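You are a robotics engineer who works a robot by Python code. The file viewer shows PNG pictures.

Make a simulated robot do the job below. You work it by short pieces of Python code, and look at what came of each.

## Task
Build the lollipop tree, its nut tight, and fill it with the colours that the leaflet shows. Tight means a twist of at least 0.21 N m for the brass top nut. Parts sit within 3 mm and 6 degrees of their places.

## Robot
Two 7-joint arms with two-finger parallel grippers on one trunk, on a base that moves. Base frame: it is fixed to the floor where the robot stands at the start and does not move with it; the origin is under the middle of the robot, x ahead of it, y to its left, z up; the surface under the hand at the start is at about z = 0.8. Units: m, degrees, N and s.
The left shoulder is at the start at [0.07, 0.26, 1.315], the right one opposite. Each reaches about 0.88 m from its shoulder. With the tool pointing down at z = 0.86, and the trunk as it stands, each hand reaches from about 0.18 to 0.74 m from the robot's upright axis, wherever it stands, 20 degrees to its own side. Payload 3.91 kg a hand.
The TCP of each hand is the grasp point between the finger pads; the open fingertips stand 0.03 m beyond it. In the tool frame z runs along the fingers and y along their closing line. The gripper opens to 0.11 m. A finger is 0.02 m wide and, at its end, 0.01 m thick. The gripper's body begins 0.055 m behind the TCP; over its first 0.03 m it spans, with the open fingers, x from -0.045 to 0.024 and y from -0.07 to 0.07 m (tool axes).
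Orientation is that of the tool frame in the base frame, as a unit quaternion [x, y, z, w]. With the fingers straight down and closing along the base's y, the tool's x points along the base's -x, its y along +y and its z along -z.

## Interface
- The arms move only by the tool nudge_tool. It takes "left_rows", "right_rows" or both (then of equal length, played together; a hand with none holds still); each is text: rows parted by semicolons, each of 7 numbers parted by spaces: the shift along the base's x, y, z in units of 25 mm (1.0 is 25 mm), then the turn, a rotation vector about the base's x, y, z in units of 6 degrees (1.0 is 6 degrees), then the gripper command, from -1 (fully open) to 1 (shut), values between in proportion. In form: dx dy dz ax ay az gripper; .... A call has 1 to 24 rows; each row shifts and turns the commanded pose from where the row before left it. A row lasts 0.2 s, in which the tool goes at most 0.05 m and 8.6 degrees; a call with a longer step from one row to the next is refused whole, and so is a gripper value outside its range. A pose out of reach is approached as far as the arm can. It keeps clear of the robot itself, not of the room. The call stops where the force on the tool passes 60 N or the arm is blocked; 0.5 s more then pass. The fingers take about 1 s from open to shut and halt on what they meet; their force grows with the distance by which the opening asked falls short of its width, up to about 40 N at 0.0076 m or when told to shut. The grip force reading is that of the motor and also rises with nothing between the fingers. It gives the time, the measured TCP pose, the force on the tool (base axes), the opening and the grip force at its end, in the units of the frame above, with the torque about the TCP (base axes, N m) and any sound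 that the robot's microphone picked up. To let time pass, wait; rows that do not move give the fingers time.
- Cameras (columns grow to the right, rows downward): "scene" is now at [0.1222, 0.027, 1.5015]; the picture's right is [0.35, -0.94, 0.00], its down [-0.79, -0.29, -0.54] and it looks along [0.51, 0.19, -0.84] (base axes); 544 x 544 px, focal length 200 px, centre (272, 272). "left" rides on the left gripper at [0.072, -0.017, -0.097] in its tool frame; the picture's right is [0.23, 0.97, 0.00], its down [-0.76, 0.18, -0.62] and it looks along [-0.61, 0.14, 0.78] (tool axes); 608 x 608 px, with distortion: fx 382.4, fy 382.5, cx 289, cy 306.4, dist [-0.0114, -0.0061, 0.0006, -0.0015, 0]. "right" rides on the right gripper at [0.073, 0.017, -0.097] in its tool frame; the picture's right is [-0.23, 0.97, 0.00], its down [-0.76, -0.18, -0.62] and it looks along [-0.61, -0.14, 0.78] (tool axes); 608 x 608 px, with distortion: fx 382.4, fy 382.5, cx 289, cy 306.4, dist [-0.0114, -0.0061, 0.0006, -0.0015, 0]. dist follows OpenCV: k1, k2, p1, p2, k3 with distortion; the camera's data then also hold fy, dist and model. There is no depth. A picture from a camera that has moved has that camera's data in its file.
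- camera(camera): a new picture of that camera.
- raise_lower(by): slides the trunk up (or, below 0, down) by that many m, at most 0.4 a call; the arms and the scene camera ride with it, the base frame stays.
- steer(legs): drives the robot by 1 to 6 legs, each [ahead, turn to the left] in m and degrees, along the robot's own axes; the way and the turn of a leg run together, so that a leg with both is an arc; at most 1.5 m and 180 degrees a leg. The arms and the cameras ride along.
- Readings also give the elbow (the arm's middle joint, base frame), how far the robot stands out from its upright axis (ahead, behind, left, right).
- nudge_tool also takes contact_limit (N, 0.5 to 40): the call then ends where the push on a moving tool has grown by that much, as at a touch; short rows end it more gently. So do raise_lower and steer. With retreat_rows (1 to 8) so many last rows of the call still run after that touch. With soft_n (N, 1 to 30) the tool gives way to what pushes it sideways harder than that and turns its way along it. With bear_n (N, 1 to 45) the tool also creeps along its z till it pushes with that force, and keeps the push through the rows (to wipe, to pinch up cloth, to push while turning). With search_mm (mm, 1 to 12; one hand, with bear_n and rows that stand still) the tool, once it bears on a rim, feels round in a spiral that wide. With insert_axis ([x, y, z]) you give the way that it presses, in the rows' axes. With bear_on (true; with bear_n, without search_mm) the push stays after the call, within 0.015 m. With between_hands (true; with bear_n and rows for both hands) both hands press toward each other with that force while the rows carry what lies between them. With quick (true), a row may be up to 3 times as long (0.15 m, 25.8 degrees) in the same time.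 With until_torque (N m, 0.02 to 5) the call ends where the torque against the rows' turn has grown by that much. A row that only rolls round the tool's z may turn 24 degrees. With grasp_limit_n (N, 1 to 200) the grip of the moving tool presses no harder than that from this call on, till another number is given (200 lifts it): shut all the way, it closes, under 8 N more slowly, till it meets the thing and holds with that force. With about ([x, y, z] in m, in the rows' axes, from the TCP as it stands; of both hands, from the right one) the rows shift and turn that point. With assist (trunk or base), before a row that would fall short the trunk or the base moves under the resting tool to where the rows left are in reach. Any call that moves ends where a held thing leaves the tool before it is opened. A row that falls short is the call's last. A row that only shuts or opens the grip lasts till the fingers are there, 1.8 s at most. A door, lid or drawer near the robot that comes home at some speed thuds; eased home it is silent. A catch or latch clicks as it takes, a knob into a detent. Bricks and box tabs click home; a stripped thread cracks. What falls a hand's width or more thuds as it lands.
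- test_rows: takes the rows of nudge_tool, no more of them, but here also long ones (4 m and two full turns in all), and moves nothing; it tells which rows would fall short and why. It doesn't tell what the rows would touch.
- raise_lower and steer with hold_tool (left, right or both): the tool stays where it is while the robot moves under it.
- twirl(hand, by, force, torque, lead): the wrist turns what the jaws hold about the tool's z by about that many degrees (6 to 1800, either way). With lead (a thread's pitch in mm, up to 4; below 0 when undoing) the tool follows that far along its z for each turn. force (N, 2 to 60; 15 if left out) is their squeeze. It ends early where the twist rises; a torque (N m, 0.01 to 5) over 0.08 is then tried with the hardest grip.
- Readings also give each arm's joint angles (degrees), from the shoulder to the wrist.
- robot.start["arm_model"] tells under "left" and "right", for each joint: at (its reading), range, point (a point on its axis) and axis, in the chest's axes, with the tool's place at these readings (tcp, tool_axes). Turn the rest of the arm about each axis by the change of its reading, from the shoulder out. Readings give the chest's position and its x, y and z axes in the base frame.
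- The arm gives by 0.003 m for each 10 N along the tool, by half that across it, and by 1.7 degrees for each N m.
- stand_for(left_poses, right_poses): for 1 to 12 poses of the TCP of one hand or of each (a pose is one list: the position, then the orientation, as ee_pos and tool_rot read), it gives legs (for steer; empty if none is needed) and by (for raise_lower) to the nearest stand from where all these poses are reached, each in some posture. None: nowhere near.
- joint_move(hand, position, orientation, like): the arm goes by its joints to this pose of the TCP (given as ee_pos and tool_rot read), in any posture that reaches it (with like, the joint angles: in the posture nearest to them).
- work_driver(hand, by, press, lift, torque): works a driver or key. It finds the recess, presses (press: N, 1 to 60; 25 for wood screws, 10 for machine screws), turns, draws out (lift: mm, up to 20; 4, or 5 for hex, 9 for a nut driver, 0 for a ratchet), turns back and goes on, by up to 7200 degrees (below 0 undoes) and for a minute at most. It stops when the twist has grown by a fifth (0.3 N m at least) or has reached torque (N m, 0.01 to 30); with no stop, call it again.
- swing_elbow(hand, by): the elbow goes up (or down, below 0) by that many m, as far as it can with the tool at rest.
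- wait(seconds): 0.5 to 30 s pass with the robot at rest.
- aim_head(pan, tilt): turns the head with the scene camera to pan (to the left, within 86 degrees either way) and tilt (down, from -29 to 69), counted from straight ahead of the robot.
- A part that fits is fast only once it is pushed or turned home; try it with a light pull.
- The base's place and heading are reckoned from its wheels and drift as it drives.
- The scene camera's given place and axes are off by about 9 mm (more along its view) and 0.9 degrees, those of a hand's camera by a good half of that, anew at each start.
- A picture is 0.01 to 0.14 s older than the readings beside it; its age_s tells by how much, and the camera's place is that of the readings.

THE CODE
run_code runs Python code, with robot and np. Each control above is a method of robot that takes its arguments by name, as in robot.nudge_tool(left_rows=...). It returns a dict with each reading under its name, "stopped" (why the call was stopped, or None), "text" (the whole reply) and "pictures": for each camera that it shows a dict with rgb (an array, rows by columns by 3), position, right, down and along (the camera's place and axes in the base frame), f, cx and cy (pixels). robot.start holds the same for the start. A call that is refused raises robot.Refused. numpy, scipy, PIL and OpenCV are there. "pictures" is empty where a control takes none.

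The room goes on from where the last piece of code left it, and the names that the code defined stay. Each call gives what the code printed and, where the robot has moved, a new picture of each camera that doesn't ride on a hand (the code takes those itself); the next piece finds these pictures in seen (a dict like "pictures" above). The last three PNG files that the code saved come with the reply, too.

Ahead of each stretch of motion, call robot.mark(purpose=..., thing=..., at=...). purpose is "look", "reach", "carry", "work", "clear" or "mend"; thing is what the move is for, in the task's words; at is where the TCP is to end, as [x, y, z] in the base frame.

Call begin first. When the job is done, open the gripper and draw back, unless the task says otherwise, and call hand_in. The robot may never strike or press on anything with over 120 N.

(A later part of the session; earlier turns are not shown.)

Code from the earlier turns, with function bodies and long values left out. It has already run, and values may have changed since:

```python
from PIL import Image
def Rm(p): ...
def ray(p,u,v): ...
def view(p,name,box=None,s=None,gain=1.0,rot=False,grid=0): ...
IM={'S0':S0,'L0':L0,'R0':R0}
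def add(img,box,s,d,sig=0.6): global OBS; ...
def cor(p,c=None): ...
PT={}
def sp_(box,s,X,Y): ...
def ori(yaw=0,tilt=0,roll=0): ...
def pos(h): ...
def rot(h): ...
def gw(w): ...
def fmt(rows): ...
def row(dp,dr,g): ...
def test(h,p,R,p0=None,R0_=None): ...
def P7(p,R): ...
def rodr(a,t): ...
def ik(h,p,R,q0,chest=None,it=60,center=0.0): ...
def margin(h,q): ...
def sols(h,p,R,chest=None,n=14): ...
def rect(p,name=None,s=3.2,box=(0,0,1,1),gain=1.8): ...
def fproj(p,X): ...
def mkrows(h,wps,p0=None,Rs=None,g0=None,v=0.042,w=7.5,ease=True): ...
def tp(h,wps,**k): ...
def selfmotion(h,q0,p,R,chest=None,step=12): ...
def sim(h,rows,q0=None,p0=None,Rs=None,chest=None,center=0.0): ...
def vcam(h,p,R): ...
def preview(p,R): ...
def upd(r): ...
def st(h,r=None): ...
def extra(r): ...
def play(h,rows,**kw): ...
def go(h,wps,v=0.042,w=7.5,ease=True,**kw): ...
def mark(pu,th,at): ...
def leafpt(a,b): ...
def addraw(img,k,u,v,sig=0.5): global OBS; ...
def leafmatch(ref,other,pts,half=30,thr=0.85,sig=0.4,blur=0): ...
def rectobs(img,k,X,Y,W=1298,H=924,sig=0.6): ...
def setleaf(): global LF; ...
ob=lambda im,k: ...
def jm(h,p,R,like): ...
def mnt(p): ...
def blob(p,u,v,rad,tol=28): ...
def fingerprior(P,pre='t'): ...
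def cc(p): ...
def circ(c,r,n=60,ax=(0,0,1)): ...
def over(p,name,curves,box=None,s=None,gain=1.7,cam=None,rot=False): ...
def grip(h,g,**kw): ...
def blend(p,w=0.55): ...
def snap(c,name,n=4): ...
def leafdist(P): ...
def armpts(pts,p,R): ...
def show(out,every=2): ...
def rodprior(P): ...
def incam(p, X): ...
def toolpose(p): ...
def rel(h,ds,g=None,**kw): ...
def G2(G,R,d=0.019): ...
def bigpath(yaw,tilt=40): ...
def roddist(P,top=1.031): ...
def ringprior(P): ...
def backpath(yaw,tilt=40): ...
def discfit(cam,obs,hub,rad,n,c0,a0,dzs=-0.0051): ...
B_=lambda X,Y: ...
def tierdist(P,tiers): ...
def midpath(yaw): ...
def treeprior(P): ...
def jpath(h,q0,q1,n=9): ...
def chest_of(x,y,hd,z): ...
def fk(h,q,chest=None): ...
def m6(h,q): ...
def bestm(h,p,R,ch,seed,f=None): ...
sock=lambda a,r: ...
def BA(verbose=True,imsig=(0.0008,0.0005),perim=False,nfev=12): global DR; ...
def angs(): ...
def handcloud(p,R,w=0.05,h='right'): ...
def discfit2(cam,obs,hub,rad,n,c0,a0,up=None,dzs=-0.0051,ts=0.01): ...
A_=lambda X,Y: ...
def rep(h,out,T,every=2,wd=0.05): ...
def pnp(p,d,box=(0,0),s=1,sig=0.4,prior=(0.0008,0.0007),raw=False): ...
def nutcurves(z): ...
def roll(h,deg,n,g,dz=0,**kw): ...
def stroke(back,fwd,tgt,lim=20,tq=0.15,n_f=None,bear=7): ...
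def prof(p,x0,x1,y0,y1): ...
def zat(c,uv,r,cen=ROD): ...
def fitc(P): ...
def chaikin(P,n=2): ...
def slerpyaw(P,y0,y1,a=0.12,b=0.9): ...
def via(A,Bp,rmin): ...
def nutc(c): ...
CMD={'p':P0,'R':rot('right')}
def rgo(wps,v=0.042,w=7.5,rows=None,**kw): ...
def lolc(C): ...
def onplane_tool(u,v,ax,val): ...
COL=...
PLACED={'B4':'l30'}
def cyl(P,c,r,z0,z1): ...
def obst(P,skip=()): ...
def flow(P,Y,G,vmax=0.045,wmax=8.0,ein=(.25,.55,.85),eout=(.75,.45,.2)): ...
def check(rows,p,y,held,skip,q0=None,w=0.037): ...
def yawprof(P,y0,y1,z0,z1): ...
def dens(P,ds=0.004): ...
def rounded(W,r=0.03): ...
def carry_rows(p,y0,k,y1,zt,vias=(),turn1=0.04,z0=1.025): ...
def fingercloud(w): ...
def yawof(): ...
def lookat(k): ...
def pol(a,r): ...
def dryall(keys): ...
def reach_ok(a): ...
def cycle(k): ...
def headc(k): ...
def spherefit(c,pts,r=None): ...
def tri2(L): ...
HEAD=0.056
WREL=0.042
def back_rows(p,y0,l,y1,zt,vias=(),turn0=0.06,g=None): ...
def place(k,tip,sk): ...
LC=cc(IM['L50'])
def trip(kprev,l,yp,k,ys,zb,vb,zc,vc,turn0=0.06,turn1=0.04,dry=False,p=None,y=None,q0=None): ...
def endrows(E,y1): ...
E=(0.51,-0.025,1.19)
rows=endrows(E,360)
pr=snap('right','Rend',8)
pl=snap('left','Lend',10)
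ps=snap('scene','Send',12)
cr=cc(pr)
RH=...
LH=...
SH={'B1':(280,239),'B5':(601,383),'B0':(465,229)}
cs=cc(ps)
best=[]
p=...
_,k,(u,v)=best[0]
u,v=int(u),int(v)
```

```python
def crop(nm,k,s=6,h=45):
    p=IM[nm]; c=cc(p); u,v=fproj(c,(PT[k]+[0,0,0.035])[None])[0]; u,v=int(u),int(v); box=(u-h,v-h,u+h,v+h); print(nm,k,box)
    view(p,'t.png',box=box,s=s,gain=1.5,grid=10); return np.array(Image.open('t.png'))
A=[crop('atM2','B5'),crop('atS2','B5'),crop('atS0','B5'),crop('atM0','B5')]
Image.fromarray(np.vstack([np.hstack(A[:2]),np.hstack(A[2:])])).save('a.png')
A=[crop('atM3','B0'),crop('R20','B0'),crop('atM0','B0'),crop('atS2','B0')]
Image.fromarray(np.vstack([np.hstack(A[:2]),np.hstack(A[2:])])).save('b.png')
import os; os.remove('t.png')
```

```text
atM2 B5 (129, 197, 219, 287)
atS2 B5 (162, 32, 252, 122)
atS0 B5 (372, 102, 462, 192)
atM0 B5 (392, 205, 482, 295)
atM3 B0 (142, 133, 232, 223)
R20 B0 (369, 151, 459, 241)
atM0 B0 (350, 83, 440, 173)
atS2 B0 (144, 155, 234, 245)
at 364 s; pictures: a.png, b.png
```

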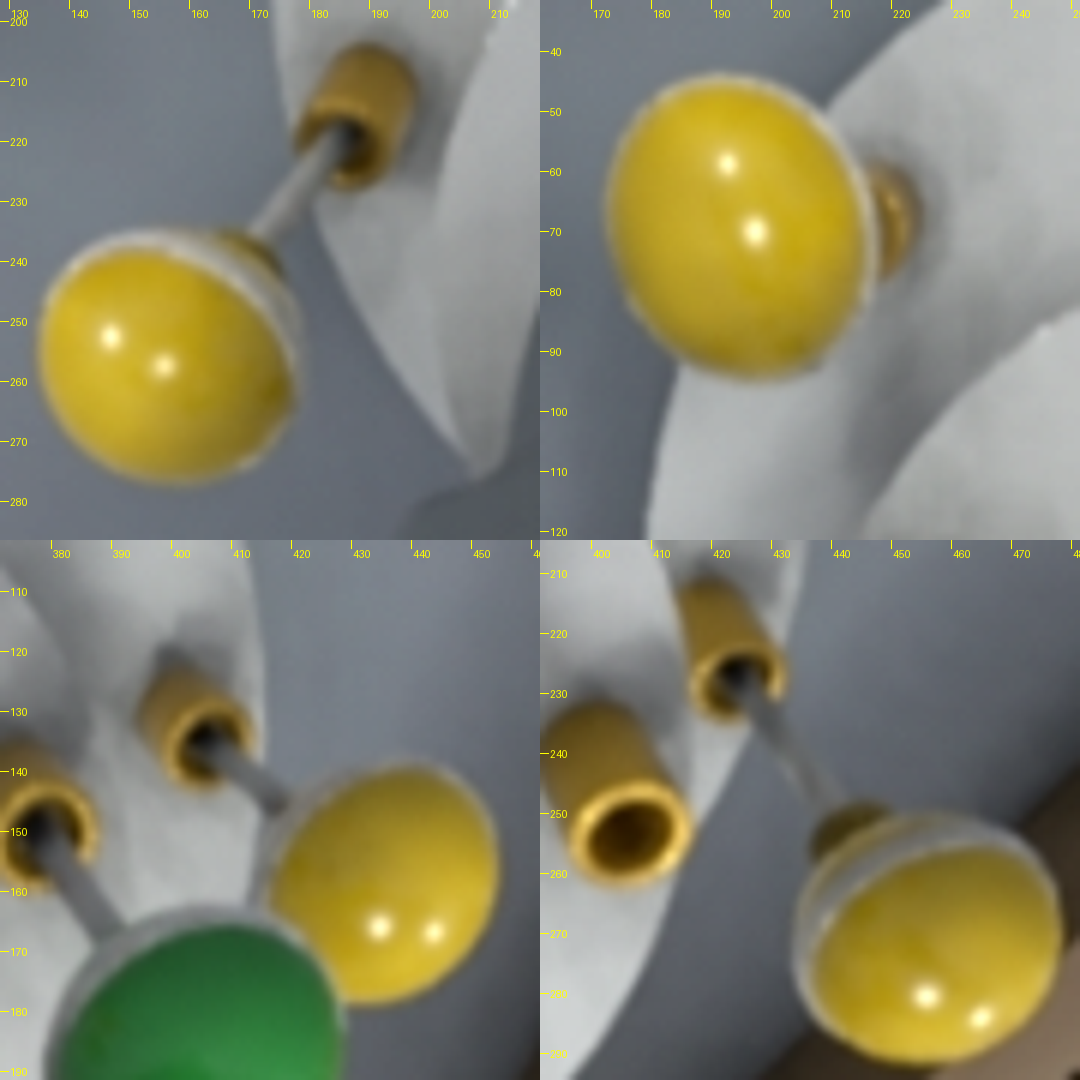

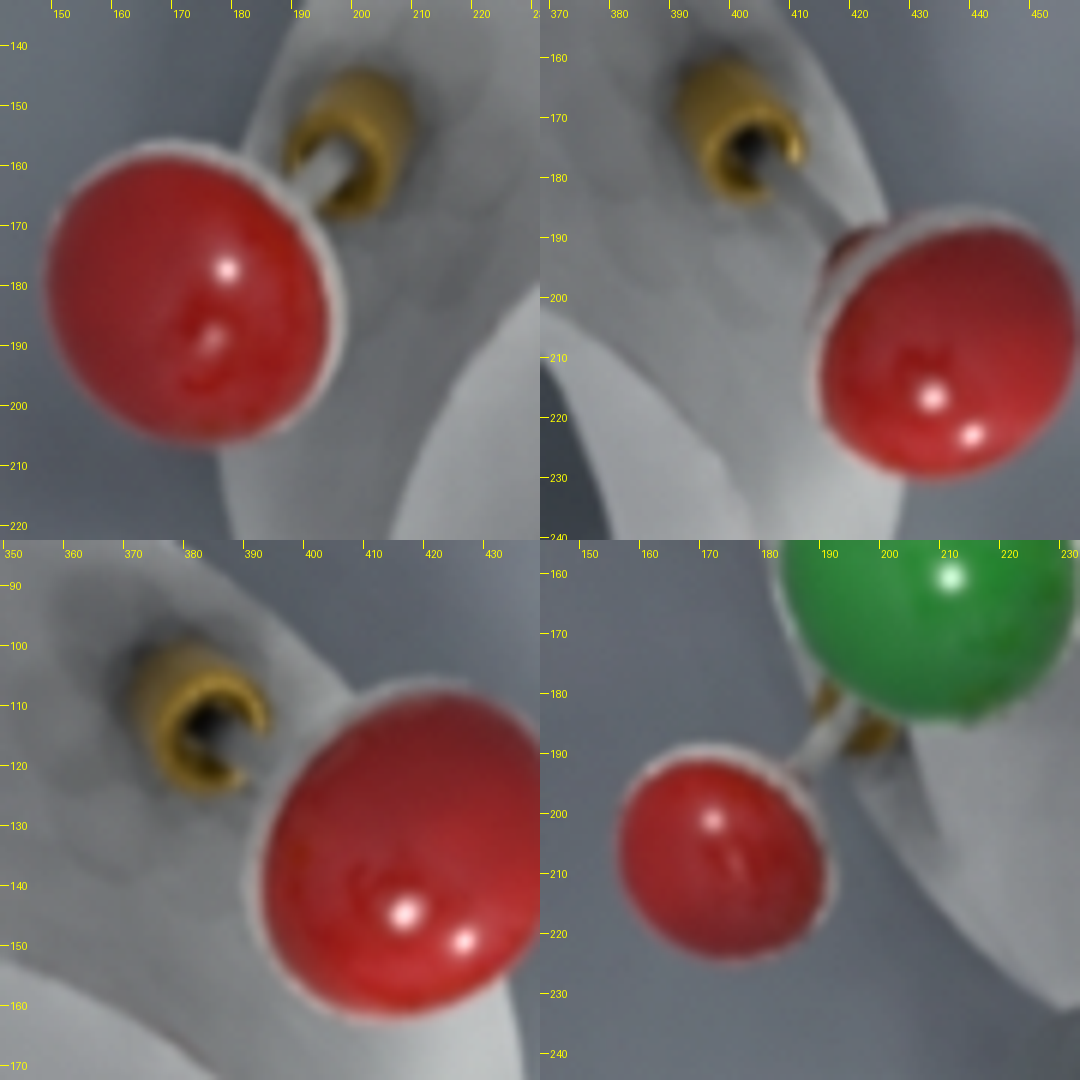

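```python
def lean(k,obs):
    L=[]
    for nm,box,sk,hd in obs:
        c=cc(IM[nm]); off=np.array(sp_(box,6,*sk))-fproj(c,PT[k][None])[0]
        L.append((c['position'],ray(c,*(np.array(sp_(box,6,*hd))-off))))
    X,res=tri2(L); d=X-PT[k]; print(k,(d*1e3).round(1),'lean %.1f'%np.degrees(np.arctan(np.hypot(*d[:2])/(d[2]+0.011))),res)
lean('B5',[('atM2',(129,197),(340,146),(171,357)),('atS0',(372,102),(208,204),(376,344)),('atM0',(392,205),(197,146),(388,398))])
lean('B0',[('atM3',(142,133),(339,168),(196,294)),('R20',(369,151),(215,155),(407,343)),('atM0',(350,83),(211,193),(411,310))])
```

```text
B5 [ 1.7 -6.1 56. ] lean 5.4 [np.float64(0.3), np.float64(0.5), np.float64(0.5)]
B0 [ 5.5 -3.3 55.7] lean 5.5 [np.float64(0.4), np.float64(0.3), np.float64(0.2)]
at 364 s; pictures: none, as the robot has not moved
```

Request:
hand_in()

```text
Handed in.
```

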